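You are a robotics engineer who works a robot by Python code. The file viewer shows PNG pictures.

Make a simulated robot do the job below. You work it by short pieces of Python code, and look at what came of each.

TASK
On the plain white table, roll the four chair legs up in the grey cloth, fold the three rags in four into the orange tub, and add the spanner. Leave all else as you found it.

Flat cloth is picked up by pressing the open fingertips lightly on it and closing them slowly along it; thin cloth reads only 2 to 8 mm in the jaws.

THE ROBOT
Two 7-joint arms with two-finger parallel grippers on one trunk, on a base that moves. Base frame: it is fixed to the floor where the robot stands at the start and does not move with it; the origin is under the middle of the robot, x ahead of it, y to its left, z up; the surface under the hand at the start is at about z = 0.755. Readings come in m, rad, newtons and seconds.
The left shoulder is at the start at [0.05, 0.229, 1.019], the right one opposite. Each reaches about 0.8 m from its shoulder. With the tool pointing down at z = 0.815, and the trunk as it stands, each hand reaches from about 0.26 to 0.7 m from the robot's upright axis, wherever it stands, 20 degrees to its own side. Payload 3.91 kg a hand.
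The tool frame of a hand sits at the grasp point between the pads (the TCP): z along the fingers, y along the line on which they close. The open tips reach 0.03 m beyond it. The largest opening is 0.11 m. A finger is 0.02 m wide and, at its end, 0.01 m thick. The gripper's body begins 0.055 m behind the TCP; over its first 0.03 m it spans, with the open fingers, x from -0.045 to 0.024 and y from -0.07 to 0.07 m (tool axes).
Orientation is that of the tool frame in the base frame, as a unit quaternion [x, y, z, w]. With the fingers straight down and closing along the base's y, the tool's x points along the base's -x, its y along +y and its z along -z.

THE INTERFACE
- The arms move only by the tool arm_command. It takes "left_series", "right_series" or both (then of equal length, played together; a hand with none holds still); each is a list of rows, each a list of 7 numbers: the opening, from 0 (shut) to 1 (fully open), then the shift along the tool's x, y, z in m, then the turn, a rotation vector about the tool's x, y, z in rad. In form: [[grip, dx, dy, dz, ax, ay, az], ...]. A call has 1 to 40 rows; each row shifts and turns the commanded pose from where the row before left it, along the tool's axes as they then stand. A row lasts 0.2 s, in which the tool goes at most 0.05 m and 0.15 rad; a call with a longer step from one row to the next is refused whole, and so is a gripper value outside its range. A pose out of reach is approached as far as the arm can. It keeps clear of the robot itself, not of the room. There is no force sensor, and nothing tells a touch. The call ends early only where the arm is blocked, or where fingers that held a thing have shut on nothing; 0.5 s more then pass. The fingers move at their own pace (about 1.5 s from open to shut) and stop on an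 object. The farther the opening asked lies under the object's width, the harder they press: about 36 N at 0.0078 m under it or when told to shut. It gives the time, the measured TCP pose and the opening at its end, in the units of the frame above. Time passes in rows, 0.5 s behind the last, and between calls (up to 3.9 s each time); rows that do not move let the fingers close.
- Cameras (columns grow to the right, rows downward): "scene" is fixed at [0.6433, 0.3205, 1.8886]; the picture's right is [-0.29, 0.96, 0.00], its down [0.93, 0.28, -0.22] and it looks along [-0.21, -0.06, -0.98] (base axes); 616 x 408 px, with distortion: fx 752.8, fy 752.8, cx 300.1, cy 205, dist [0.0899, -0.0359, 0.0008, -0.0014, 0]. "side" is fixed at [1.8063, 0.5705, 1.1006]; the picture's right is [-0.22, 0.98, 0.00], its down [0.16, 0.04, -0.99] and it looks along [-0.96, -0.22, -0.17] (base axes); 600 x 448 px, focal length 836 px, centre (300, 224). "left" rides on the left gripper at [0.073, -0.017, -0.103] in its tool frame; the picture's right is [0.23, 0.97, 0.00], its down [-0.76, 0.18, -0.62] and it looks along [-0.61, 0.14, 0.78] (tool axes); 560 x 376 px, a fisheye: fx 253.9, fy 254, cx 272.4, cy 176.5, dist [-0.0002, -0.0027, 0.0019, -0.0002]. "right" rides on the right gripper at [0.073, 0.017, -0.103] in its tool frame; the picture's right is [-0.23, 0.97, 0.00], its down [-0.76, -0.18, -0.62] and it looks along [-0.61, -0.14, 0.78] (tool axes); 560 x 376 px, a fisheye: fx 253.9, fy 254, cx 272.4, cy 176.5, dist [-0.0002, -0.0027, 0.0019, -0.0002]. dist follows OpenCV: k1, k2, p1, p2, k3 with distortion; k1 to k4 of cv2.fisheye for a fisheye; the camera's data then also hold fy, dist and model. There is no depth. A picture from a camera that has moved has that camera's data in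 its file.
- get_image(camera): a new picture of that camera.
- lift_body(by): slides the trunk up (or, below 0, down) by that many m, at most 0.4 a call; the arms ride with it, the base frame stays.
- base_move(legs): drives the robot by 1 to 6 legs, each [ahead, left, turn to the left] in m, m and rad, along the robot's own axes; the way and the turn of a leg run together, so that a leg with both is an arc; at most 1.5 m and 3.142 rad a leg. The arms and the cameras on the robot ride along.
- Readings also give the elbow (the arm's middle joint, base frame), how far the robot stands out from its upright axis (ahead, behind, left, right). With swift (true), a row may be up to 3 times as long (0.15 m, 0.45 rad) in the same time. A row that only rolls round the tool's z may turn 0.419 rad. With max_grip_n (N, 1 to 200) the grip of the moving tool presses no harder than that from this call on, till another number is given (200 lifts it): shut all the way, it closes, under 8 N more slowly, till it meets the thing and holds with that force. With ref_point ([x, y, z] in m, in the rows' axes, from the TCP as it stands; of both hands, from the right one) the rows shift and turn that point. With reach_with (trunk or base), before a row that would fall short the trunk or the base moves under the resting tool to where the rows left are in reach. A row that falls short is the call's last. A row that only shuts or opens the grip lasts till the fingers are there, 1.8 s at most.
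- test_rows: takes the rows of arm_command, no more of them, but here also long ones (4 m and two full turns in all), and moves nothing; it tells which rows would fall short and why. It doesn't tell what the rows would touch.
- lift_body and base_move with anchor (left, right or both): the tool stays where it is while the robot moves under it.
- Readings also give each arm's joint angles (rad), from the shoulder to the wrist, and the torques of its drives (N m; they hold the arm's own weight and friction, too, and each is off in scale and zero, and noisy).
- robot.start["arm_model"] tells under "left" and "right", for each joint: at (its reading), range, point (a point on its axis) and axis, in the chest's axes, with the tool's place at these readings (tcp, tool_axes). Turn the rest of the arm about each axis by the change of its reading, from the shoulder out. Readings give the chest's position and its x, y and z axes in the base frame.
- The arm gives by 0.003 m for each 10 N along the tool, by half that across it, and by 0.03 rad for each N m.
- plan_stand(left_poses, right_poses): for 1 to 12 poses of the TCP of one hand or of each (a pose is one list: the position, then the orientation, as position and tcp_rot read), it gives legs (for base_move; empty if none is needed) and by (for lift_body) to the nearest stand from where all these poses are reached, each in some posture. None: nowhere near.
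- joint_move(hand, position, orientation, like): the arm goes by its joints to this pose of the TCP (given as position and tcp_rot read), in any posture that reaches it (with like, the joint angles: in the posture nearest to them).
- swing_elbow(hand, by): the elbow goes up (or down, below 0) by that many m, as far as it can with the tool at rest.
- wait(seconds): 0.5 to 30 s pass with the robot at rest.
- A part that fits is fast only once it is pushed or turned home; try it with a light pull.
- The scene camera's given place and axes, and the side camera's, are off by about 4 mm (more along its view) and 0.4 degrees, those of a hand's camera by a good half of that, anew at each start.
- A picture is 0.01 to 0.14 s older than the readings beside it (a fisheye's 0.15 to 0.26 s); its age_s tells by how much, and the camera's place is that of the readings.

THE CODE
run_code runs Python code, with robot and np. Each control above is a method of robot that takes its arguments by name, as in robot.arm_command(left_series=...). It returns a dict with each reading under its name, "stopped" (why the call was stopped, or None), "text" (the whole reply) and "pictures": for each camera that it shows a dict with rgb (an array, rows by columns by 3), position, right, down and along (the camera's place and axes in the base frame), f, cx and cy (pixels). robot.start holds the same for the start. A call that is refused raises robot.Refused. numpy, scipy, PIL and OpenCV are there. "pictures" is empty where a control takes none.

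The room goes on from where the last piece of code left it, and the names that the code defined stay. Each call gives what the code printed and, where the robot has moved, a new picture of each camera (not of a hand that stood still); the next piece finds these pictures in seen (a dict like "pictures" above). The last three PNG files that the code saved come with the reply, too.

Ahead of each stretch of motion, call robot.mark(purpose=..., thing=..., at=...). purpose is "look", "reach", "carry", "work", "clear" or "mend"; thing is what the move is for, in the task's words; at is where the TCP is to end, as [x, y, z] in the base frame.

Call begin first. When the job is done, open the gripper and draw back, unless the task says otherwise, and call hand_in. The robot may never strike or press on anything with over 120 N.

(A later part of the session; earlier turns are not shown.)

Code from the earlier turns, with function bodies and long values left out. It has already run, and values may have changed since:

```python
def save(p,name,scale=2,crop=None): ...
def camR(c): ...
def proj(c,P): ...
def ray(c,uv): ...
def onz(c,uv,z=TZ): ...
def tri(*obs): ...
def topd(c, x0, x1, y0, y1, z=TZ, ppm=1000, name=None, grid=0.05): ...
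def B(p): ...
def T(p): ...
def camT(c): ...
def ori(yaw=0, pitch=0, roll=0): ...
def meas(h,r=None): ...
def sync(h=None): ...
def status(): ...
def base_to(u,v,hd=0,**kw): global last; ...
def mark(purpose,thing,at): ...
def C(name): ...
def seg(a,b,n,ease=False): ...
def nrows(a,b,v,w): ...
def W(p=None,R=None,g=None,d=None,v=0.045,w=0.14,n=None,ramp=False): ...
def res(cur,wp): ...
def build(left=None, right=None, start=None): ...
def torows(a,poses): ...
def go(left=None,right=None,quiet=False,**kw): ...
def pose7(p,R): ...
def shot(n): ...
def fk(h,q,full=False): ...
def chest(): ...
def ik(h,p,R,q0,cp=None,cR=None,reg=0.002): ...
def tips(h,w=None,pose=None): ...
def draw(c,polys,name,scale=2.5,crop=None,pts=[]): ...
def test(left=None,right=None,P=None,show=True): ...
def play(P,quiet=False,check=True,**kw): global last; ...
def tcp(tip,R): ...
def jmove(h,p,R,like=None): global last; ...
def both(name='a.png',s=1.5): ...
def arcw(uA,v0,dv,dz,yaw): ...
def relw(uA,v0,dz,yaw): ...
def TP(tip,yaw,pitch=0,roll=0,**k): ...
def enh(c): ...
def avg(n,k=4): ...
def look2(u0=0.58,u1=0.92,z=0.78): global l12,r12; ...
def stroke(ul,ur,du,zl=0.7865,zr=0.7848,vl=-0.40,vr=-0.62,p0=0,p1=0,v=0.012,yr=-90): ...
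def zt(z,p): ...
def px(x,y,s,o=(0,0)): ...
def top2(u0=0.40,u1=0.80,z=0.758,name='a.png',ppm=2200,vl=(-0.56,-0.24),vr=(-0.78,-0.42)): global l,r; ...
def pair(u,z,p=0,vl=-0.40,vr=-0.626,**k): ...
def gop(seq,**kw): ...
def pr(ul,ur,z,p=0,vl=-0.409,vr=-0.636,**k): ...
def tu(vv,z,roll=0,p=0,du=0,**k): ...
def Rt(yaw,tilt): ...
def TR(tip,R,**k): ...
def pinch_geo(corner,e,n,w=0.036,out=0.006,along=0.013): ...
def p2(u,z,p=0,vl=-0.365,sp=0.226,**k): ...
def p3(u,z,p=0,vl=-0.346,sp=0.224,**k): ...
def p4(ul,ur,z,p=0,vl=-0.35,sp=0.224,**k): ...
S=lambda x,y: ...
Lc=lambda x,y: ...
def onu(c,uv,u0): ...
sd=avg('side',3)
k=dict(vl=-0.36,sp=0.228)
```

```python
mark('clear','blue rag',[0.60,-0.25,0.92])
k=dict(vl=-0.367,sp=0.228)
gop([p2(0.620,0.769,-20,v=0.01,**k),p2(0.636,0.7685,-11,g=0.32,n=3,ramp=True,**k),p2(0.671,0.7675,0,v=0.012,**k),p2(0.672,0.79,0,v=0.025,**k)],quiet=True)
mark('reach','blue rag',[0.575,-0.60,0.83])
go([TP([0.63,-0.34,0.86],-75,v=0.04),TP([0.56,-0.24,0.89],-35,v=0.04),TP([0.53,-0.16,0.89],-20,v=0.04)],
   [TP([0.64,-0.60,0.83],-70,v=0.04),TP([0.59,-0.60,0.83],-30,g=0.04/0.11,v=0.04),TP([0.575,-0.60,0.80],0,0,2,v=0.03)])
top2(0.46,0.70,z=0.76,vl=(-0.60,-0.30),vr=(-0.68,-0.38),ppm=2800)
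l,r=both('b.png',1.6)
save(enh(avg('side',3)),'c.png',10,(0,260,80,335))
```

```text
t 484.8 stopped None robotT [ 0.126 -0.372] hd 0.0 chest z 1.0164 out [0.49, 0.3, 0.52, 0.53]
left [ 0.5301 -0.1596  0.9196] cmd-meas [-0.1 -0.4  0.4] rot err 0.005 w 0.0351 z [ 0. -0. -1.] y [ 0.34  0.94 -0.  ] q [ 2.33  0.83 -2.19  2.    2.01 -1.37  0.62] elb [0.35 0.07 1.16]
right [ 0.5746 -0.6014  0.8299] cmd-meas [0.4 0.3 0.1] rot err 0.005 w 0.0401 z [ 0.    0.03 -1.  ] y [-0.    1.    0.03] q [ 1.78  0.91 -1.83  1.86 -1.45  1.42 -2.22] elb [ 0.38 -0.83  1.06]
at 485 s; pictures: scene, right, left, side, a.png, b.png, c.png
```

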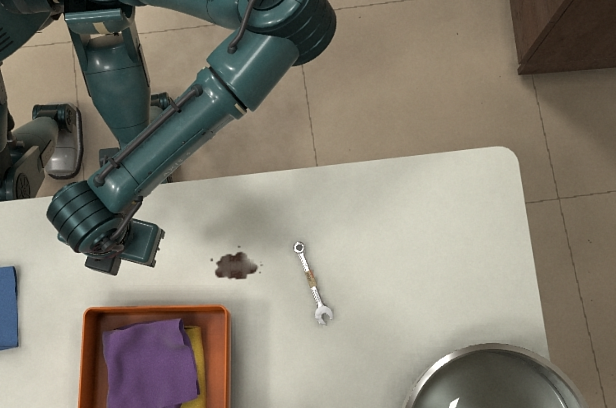

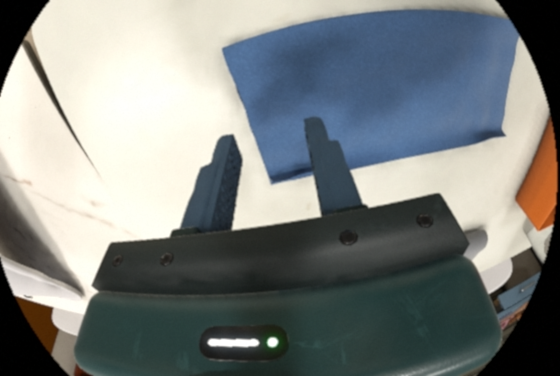

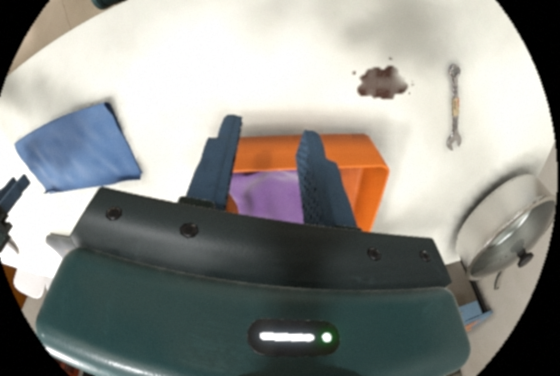

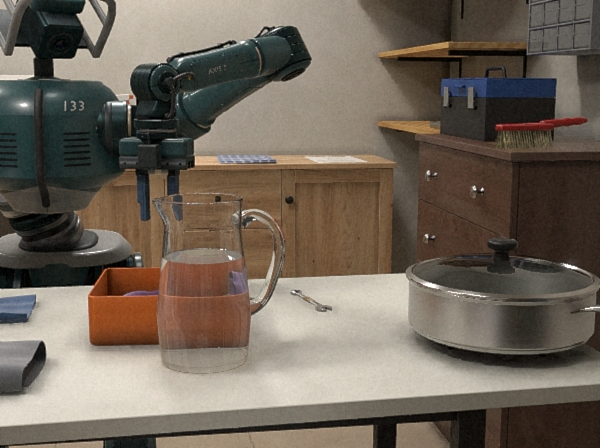

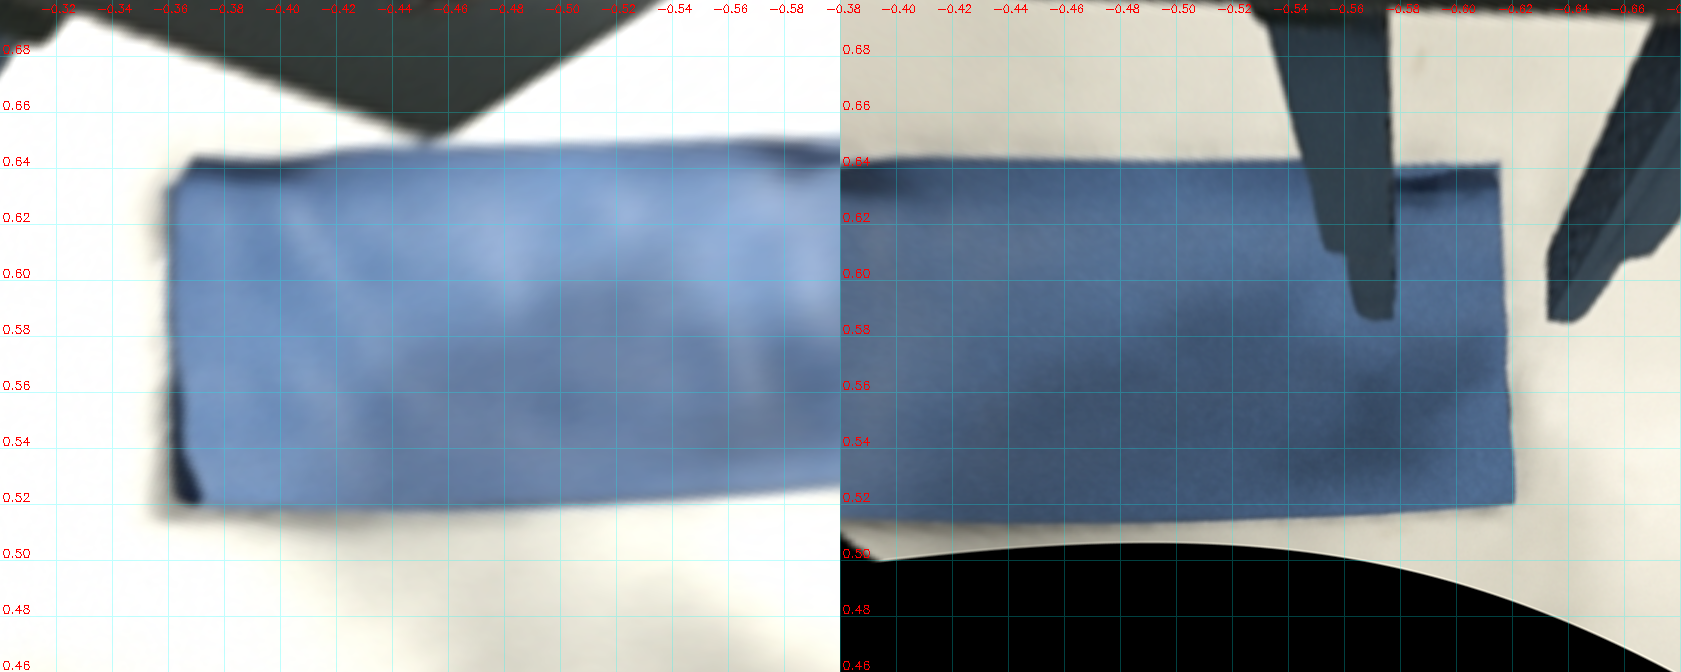

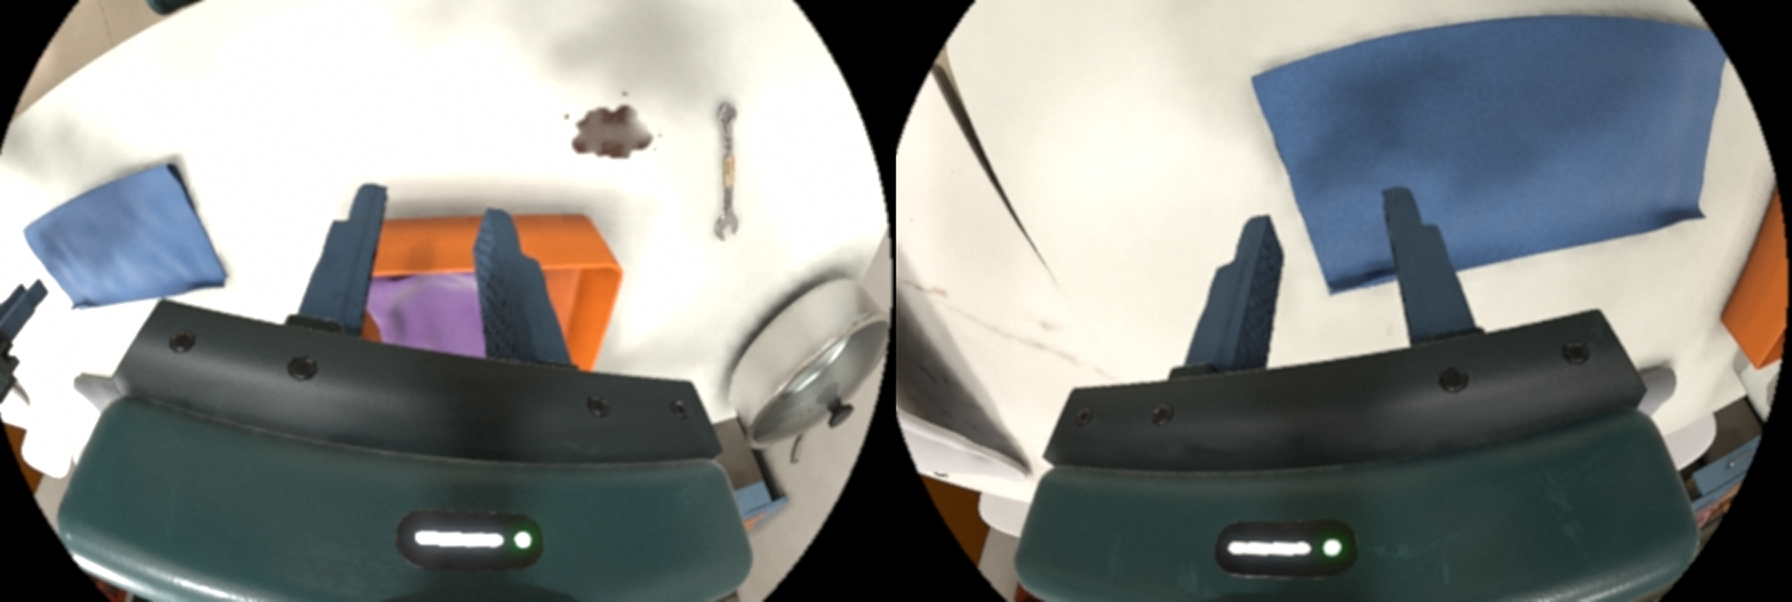

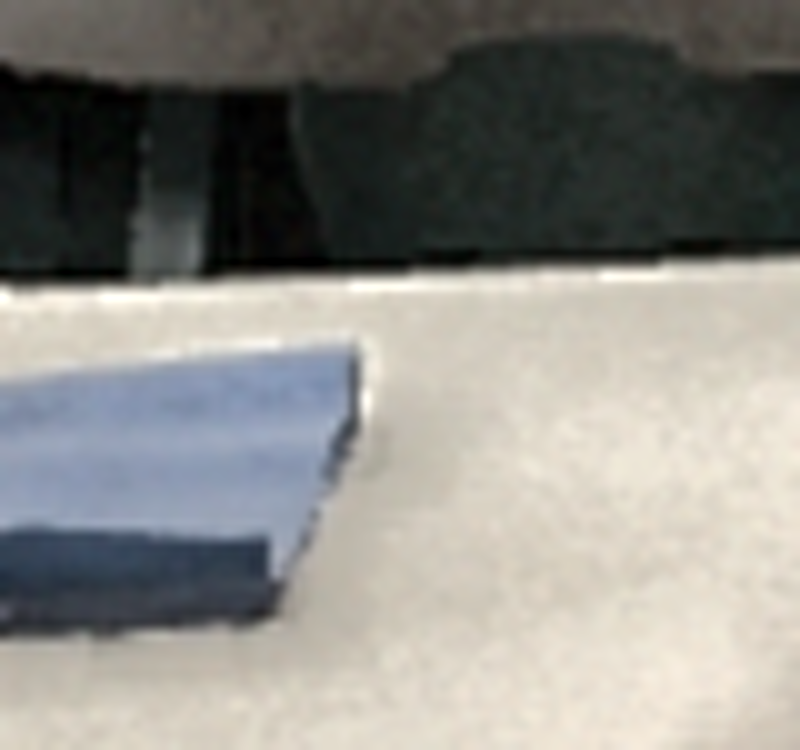

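```python
print(status())
c=avg('scene',3)
topd(c,0.42,0.82,-0.75,0.15,z=0.757,ppm=1200,grid=0.05,name='a.png')
both('b.png',1.5)
```

```text
t 484.8 stopped None robotT [ 0.126 -0.372] hd 0.0 chest z 1.0164 out [0.49, 0.3, 0.52, 0.53]
left [ 0.5301 -0.1596  0.9196] cmd-meas [-0.1 -0.4  0.4] rot err 0.005 w 0.0351 z [ 0. -0. -1.] y [ 0.34  0.94 -0.  ] q [ 2.33  0.83 -2.19  2.    2.01 -1.37  0.62] elb [0.35 0.07 1.16]
right [ 0.5746 -0.6014  0.8299] cmd-meas [0.4 0.3 0.1] rot err 0.005 w 0.0401 z [ 0.    0.03 -1.  ] y [-0.    1.    0.03] q [ 1.78  0.91 -1.83  1.86 -1.45  1.42 -2.22] elb [ 0.38 -0.83  1.06]
None
at 485 s; pictures: a.png, b.png
```

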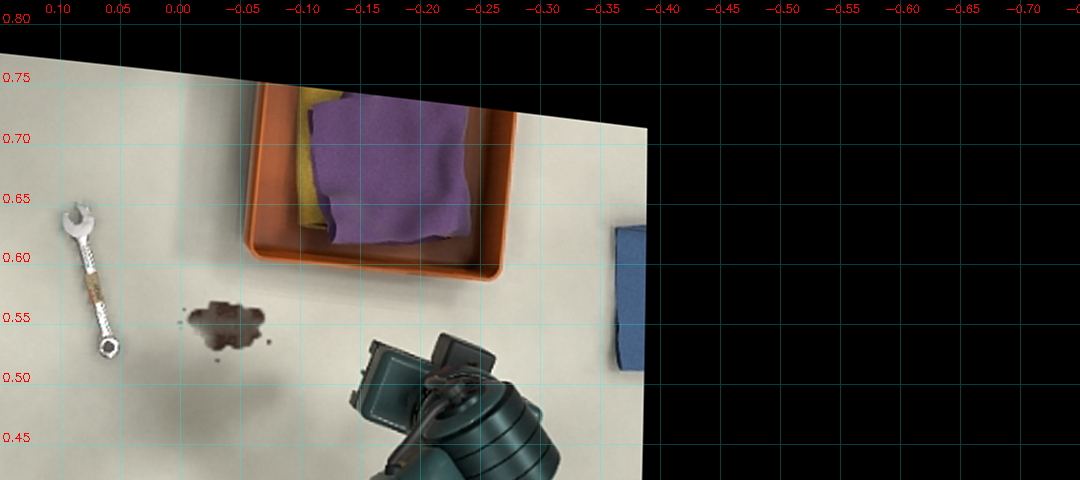

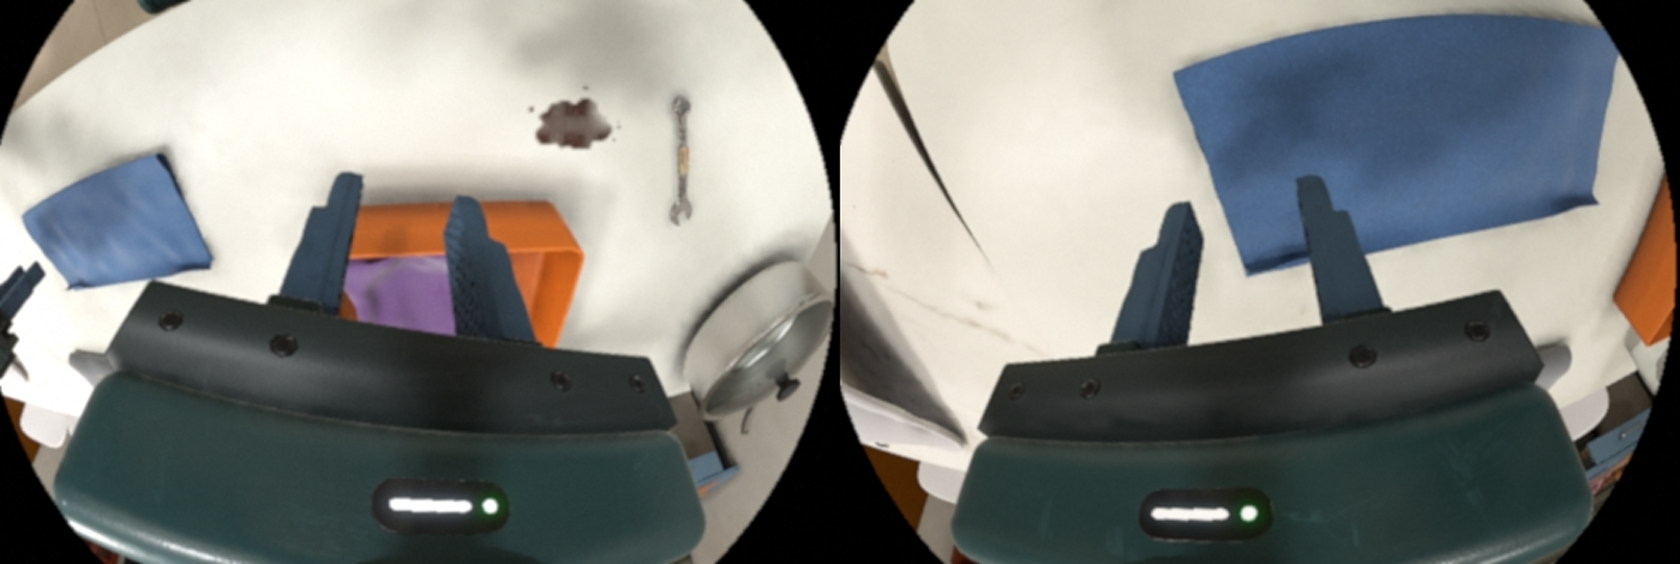

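```python
import linecache
ks=[k for k in linecache.cache.keys() if 'code' in k and len(k)<12]
ks=sorted(ks,key=lambda s:int(''.join(ch for ch in s if ch.isdigit()) or 0))
print(ks[-3:])
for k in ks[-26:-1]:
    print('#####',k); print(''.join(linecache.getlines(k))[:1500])
top2(0.46,0.70,z=0.758,name='a.png',ppm=2200,vl=(-0.66,-0.32),vr=(-0.66,-0.32))
```

```text
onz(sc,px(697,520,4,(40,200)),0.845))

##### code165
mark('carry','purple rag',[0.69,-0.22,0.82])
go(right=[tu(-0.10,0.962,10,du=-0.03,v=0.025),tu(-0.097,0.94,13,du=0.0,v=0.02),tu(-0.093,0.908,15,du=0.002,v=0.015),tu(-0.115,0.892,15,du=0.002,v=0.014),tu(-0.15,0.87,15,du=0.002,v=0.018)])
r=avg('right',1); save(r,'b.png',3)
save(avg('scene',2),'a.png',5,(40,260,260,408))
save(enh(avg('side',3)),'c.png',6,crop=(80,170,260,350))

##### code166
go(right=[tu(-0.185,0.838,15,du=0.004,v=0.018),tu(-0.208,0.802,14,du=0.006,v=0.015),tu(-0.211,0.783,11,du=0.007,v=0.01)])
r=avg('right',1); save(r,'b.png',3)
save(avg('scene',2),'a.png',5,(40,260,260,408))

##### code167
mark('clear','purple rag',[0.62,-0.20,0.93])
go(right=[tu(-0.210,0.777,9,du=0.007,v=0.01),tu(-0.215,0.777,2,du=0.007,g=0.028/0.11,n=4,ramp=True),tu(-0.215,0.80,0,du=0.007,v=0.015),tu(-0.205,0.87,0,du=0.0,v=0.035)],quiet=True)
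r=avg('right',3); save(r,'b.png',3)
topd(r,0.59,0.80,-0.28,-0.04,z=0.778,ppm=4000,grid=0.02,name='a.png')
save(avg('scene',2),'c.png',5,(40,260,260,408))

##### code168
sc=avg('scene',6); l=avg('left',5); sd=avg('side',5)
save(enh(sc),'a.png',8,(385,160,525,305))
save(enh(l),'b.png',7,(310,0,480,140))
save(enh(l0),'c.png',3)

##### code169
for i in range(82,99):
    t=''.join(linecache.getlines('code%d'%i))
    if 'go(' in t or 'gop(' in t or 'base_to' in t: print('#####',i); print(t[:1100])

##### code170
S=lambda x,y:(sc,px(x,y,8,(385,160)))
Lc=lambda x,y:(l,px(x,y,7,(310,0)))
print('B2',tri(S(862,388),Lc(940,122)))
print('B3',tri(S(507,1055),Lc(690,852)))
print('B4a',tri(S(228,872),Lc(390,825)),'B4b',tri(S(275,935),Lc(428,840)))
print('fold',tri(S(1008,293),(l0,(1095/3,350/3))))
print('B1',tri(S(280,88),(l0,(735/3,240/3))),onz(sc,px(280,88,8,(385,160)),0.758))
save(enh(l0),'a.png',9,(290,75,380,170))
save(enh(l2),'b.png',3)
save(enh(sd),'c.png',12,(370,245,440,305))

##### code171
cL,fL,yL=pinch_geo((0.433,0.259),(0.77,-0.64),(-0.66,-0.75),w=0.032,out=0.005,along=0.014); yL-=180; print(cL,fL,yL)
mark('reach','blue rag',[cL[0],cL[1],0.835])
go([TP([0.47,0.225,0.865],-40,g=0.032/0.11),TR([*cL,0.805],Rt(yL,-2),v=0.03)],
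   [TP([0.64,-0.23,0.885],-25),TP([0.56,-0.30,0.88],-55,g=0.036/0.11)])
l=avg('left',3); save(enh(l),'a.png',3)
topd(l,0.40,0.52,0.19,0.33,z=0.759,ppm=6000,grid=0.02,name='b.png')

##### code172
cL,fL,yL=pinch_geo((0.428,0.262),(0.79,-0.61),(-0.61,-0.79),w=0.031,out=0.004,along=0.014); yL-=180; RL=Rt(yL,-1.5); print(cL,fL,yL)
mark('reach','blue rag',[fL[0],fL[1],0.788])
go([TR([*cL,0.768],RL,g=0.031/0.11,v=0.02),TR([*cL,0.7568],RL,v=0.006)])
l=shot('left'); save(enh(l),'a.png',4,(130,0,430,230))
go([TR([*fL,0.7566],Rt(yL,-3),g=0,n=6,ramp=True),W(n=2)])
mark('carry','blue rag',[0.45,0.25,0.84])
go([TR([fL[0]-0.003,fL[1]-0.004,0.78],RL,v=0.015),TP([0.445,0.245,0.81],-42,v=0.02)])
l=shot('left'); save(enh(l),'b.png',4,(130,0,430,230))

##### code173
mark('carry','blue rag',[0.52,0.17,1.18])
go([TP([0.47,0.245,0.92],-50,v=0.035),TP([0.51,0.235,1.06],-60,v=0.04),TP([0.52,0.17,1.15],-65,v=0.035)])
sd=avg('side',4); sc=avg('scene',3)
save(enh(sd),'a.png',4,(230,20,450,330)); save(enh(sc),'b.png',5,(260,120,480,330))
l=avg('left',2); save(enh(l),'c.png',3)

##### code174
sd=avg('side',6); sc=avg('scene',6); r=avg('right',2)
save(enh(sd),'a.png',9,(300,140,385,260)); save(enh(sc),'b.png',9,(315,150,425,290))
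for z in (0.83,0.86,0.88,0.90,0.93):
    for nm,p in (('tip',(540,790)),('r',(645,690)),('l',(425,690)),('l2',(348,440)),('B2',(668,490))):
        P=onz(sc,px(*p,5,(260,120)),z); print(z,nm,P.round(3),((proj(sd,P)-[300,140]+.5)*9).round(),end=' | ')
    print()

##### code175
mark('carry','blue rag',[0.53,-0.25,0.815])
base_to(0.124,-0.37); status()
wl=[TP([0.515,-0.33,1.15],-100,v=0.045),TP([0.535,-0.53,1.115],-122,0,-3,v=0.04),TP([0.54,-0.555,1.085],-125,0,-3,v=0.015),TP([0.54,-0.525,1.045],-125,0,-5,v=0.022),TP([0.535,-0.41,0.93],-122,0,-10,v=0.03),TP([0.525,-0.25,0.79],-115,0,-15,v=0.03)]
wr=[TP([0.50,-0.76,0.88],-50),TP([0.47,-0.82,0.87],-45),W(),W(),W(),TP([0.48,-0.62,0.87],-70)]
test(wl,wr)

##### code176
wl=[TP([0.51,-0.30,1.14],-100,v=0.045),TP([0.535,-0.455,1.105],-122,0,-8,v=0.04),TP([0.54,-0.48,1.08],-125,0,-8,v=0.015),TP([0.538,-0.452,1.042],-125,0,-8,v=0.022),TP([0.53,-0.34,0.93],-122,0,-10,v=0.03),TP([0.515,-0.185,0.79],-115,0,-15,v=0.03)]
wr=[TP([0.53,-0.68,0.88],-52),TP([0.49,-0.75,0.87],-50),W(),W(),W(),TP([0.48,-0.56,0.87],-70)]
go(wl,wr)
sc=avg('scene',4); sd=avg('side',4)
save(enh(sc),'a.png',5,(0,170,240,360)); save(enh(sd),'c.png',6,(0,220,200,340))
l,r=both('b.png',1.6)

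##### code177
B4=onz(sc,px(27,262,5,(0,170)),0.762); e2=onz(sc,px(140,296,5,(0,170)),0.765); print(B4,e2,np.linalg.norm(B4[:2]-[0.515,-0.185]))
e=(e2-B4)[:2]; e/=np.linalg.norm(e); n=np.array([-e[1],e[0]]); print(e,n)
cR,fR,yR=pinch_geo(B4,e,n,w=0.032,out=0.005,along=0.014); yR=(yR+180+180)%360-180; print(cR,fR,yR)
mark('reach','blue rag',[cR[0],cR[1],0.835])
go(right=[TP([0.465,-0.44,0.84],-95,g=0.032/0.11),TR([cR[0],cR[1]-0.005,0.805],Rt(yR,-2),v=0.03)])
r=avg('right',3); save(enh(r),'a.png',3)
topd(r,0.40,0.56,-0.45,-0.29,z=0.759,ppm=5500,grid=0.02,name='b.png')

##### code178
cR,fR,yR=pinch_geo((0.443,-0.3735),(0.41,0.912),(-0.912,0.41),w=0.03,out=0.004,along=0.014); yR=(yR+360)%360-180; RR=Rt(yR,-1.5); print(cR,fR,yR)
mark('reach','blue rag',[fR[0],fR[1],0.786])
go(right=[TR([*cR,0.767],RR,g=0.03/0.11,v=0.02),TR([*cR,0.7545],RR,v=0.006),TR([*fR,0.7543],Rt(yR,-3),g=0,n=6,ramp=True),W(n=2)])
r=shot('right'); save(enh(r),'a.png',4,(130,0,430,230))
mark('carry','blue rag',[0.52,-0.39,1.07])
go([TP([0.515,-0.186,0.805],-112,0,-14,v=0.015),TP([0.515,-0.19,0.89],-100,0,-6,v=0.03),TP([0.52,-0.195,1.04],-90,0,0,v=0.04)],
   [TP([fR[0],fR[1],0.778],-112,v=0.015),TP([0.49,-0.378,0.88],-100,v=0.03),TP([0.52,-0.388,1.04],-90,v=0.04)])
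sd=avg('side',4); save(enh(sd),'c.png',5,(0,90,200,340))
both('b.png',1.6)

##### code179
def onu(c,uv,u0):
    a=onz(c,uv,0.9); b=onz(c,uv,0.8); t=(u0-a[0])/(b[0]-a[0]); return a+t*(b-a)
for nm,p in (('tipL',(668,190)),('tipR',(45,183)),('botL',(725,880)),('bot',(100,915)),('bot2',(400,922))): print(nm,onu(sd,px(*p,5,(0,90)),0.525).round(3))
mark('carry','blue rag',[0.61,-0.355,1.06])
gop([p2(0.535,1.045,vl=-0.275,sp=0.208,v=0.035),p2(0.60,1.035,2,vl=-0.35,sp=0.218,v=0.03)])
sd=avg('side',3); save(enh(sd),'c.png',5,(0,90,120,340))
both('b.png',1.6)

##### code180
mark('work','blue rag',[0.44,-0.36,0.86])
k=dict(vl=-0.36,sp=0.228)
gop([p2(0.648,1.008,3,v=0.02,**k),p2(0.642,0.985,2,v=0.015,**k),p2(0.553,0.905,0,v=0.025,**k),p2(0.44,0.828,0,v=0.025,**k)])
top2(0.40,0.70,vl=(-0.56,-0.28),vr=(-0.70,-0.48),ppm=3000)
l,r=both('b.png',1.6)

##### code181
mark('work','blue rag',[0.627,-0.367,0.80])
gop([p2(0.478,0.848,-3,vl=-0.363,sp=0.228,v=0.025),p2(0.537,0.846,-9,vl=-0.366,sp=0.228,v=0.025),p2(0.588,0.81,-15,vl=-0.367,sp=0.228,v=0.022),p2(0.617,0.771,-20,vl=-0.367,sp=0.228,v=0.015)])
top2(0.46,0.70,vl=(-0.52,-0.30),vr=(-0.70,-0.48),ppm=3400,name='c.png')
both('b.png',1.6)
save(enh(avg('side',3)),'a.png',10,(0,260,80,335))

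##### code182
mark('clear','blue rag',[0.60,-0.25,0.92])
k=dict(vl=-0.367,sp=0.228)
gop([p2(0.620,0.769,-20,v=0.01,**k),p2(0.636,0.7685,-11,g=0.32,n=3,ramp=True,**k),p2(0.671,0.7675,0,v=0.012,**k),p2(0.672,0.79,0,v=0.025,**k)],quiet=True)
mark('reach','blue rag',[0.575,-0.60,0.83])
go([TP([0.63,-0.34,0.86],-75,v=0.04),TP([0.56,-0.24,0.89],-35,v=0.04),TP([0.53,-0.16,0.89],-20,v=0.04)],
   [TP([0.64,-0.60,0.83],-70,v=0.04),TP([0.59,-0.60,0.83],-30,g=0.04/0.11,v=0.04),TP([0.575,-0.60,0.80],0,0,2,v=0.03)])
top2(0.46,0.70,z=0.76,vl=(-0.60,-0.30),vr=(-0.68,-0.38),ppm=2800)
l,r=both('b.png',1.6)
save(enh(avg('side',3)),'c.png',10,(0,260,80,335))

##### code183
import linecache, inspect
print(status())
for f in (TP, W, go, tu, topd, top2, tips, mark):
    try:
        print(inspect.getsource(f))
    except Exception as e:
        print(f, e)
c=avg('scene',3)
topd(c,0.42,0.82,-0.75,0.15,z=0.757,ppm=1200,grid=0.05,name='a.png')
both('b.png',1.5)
at 485 s; pictures: a.png
```

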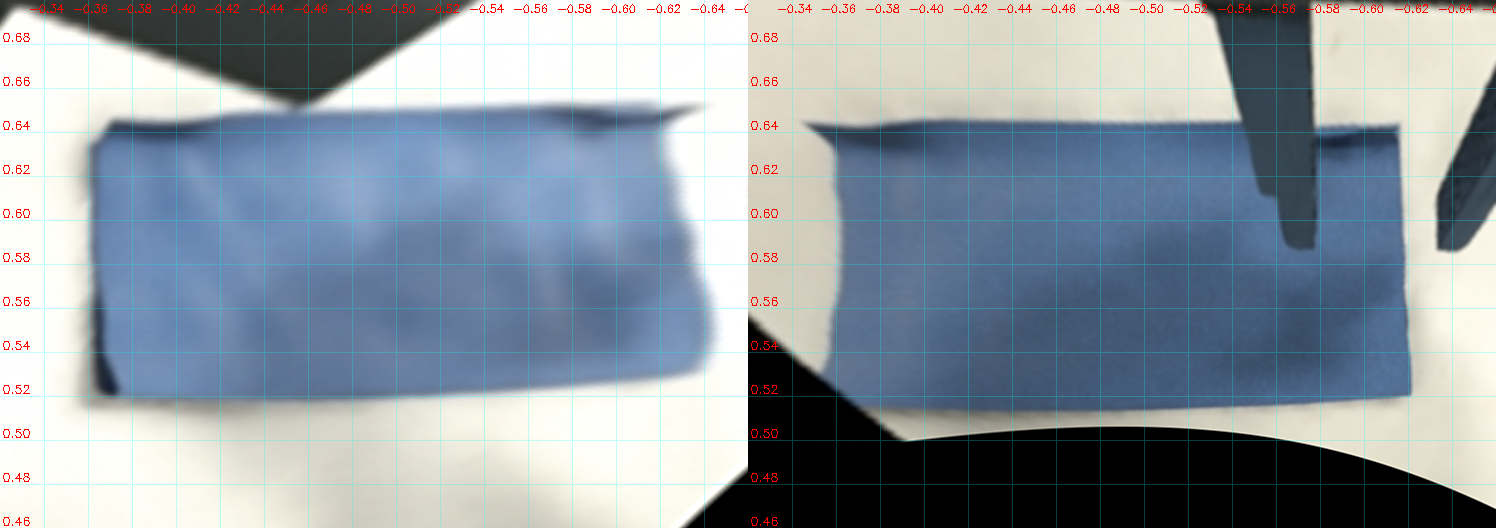

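```python
mark('reach','blue rag',[0.579,-0.582,0.786])
go(right=[TP([0.578,-0.602,0.767],2,0,2,g=0.042/0.11,v=0.014),TP([0.578,-0.602,0.7548],2,0,2,v=0.006),TP([0.578,-0.591,0.7548],2,0,3.5,g=0.02/0.11,n=3,ramp=True),TP([0.578,-0.582,0.7552],2,0,8,g=0,n=4,ramp=True),W(n=2)])
r=shot('right'); save(r,'a.png',4,(130,0,430,230))
mark('work','blue rag',[0.578,-0.56,0.85])
go(right=[TP([0.578,-0.580,0.78],1,0,6,v=0.015),TP([0.578,-0.561,0.82],0,0,1,v=0.025)])
r=shot('right'); save(r,'b.png',3)
l=avg('left',2); save(enh(l),'c.png',6,(0,70,180,230))
```

```text
t 487.8 stopped None robotT [ 0.126 -0.372] hd 0.0 chest z 1.0164 out [0.5, 0.3, 0.52, 0.53]
left [ 0.5298 -0.1596  0.9199] cmd-meas [ 0.2 -0.4  0.1] rot err 0.005 w 0.0351 z [ 0. -0. -1.] y [ 0.34  0.94 -0.  ] q [ 2.33  0.83 -2.19  2.    2.02 -1.37  0.61] elb [0.35 0.07 1.16]
right [ 0.578  -0.5873  0.7864] cmd-meas [-0.   1.1 -1.5] rot err 0.008 w 0.0079 z [ 0.01  0.13 -0.99] y [-0.03  0.99  0.13] q [ 1.66  0.91 -1.82  1.83 -1.48  1.27 -2.28] elb [ 0.38 -0.83  1.03]
t 489.2 stopped None robotT [ 0.126 -0.372] hd 0.0 chest z 1.0162 out [0.5, 0.3, 0.52, 0.5]
left [ 0.53   -0.1597  0.9199] cmd-meas [-0.  -0.3  0.1] rot err 0.006 w 0.0351 z [ 0. -0. -1.] y [ 0.35  0.94 -0.  ] q [ 2.33  0.83 -2.19  2.    2.02 -1.37  0.61] elb [0.35 0.07 1.16]
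right [ 0.5774 -0.5616  0.8497] cmd-meas [0.6 0.  0.3] rot err 0.002 w 0.0076 z [-0.    0.02 -1.  ] y [0.   1.   0.02] q [ 1.81  0.79 -1.8   1.83 -1.42  1.46 -2.13] elb [ 0.4  -0.81  1.07]
at 489 s; pictures: scene, right, side, a.png, b.png, c.png
```

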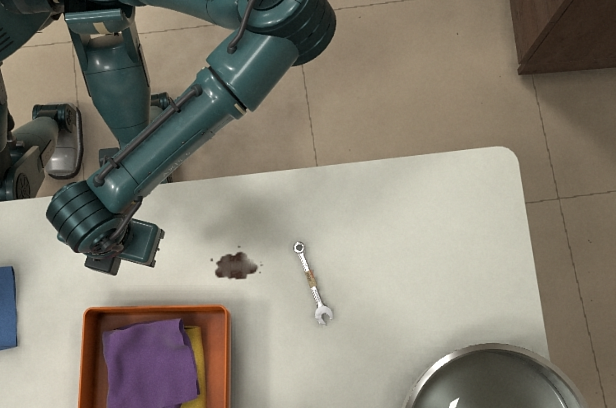

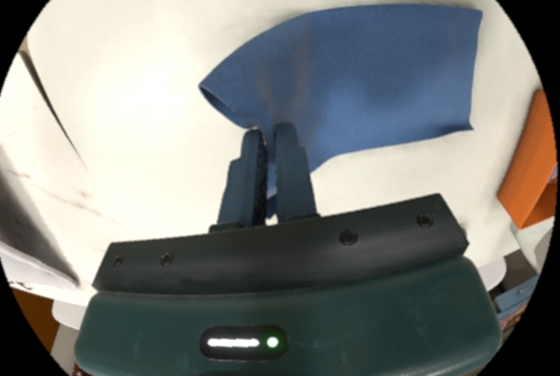

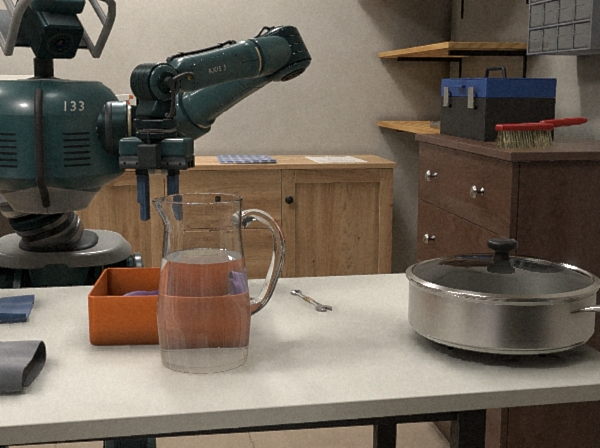

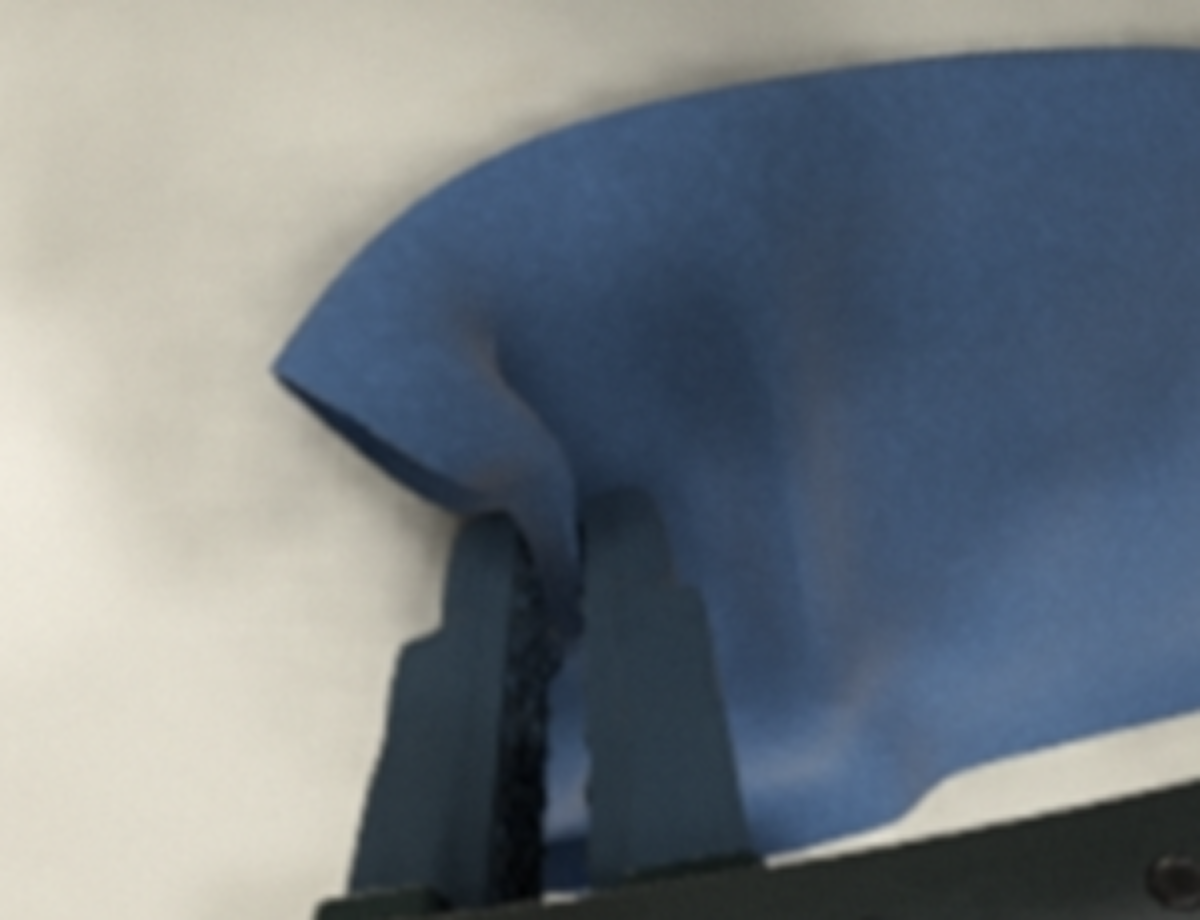

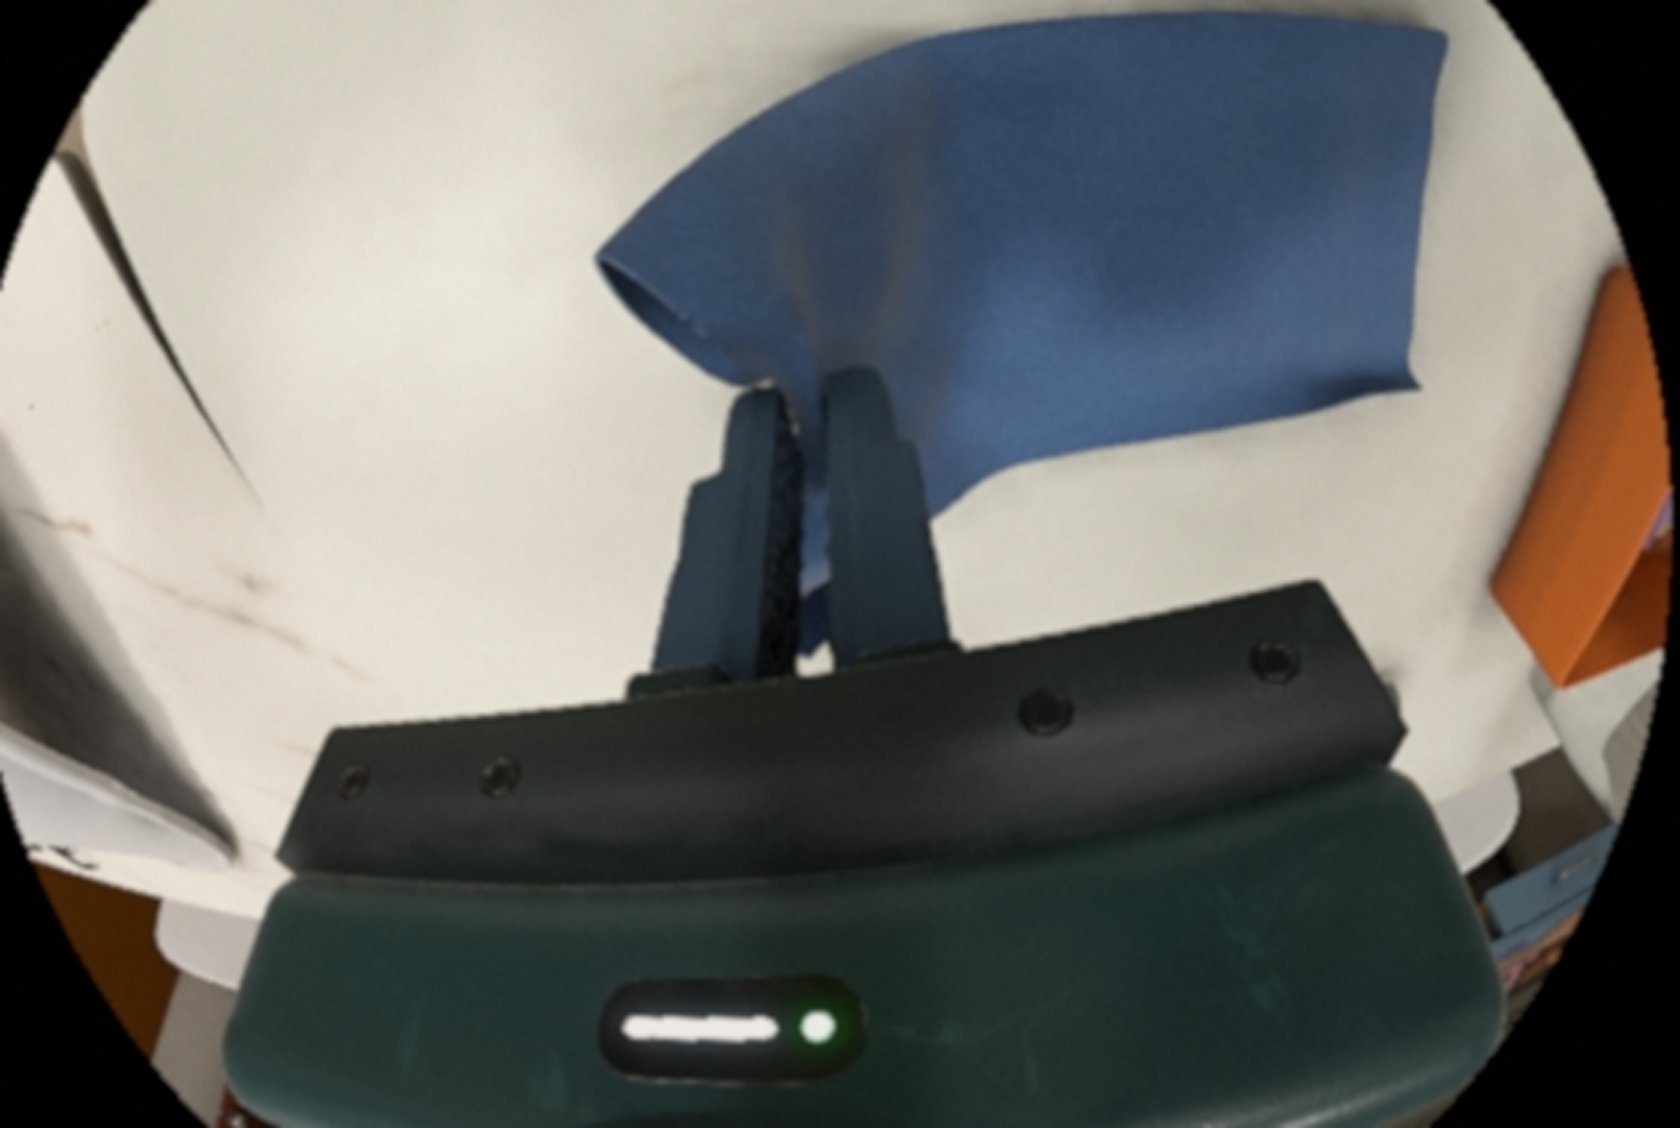

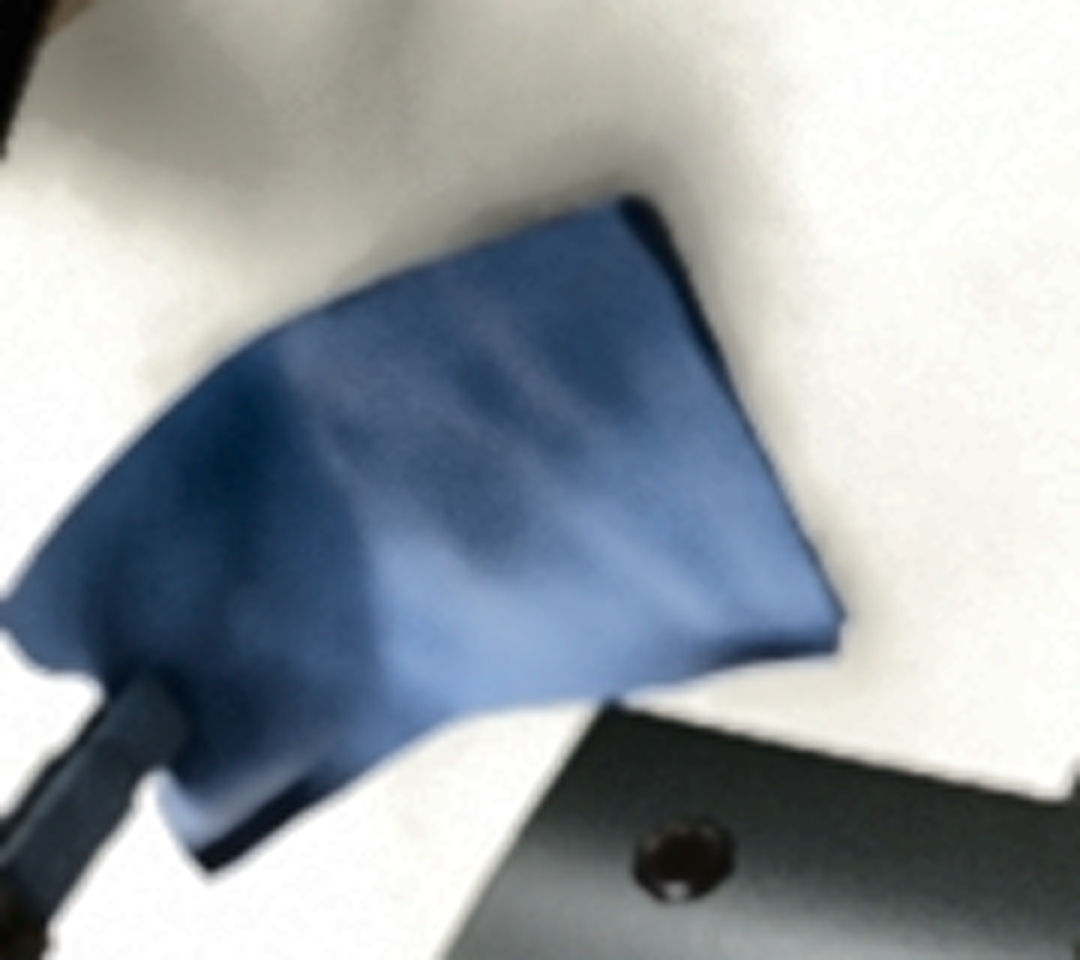

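```python
mark('work','blue rag',[0.578,-0.395,0.812])
go(right=[TP([0.578,-0.533,0.842],0,0,-3,v=0.03),TP([0.578,-0.49,0.851],0,0,-8,v=0.03),TP([0.578,-0.45,0.84],0,0,-12,v=0.03),TP([0.578,-0.417,0.813],0,0,-16,v=0.025),TP([0.578,-0.400,0.784],0,0,-18,v=0.02)])
top2(0.46,0.70,z=0.765,name='a.png',ppm=3000,vl=(-0.55,-0.32),vr=(-0.55,-0.32))
save(enh(r),'b.png',3)
save(enh(l),'c.png',6,(0,70,180,230))
```

```text
t 491.7 stopped None robotT [ 0.126 -0.372] hd 0.0 chest z 1.0161 out [0.49, 0.3, 0.52, 0.3]
left [ 0.53   -0.1598  0.9199] cmd-meas [ 0.  -0.2  0.1] rot err 0.005 w 0.0351 z [ 0. -0. -1.] y [ 0.34  0.94 -0.  ] q [ 2.34  0.83 -2.19  2.    2.02 -1.37  0.61] elb [0.35 0.07 1.16]
right [ 0.5778 -0.3913  0.8119] cmd-meas [0.2 0.6 0.6] rot err 0.005 w 0.0077 z [ 0.   -0.31 -0.95] y [ 0.    0.95 -0.31] q [ 1.75  0.08 -1.88  1.45 -1.43  1.61 -1.82] elb [ 0.48 -0.61  1.07]
at 492 s; pictures: scene, right, side, a.png, b.png, c.png
```

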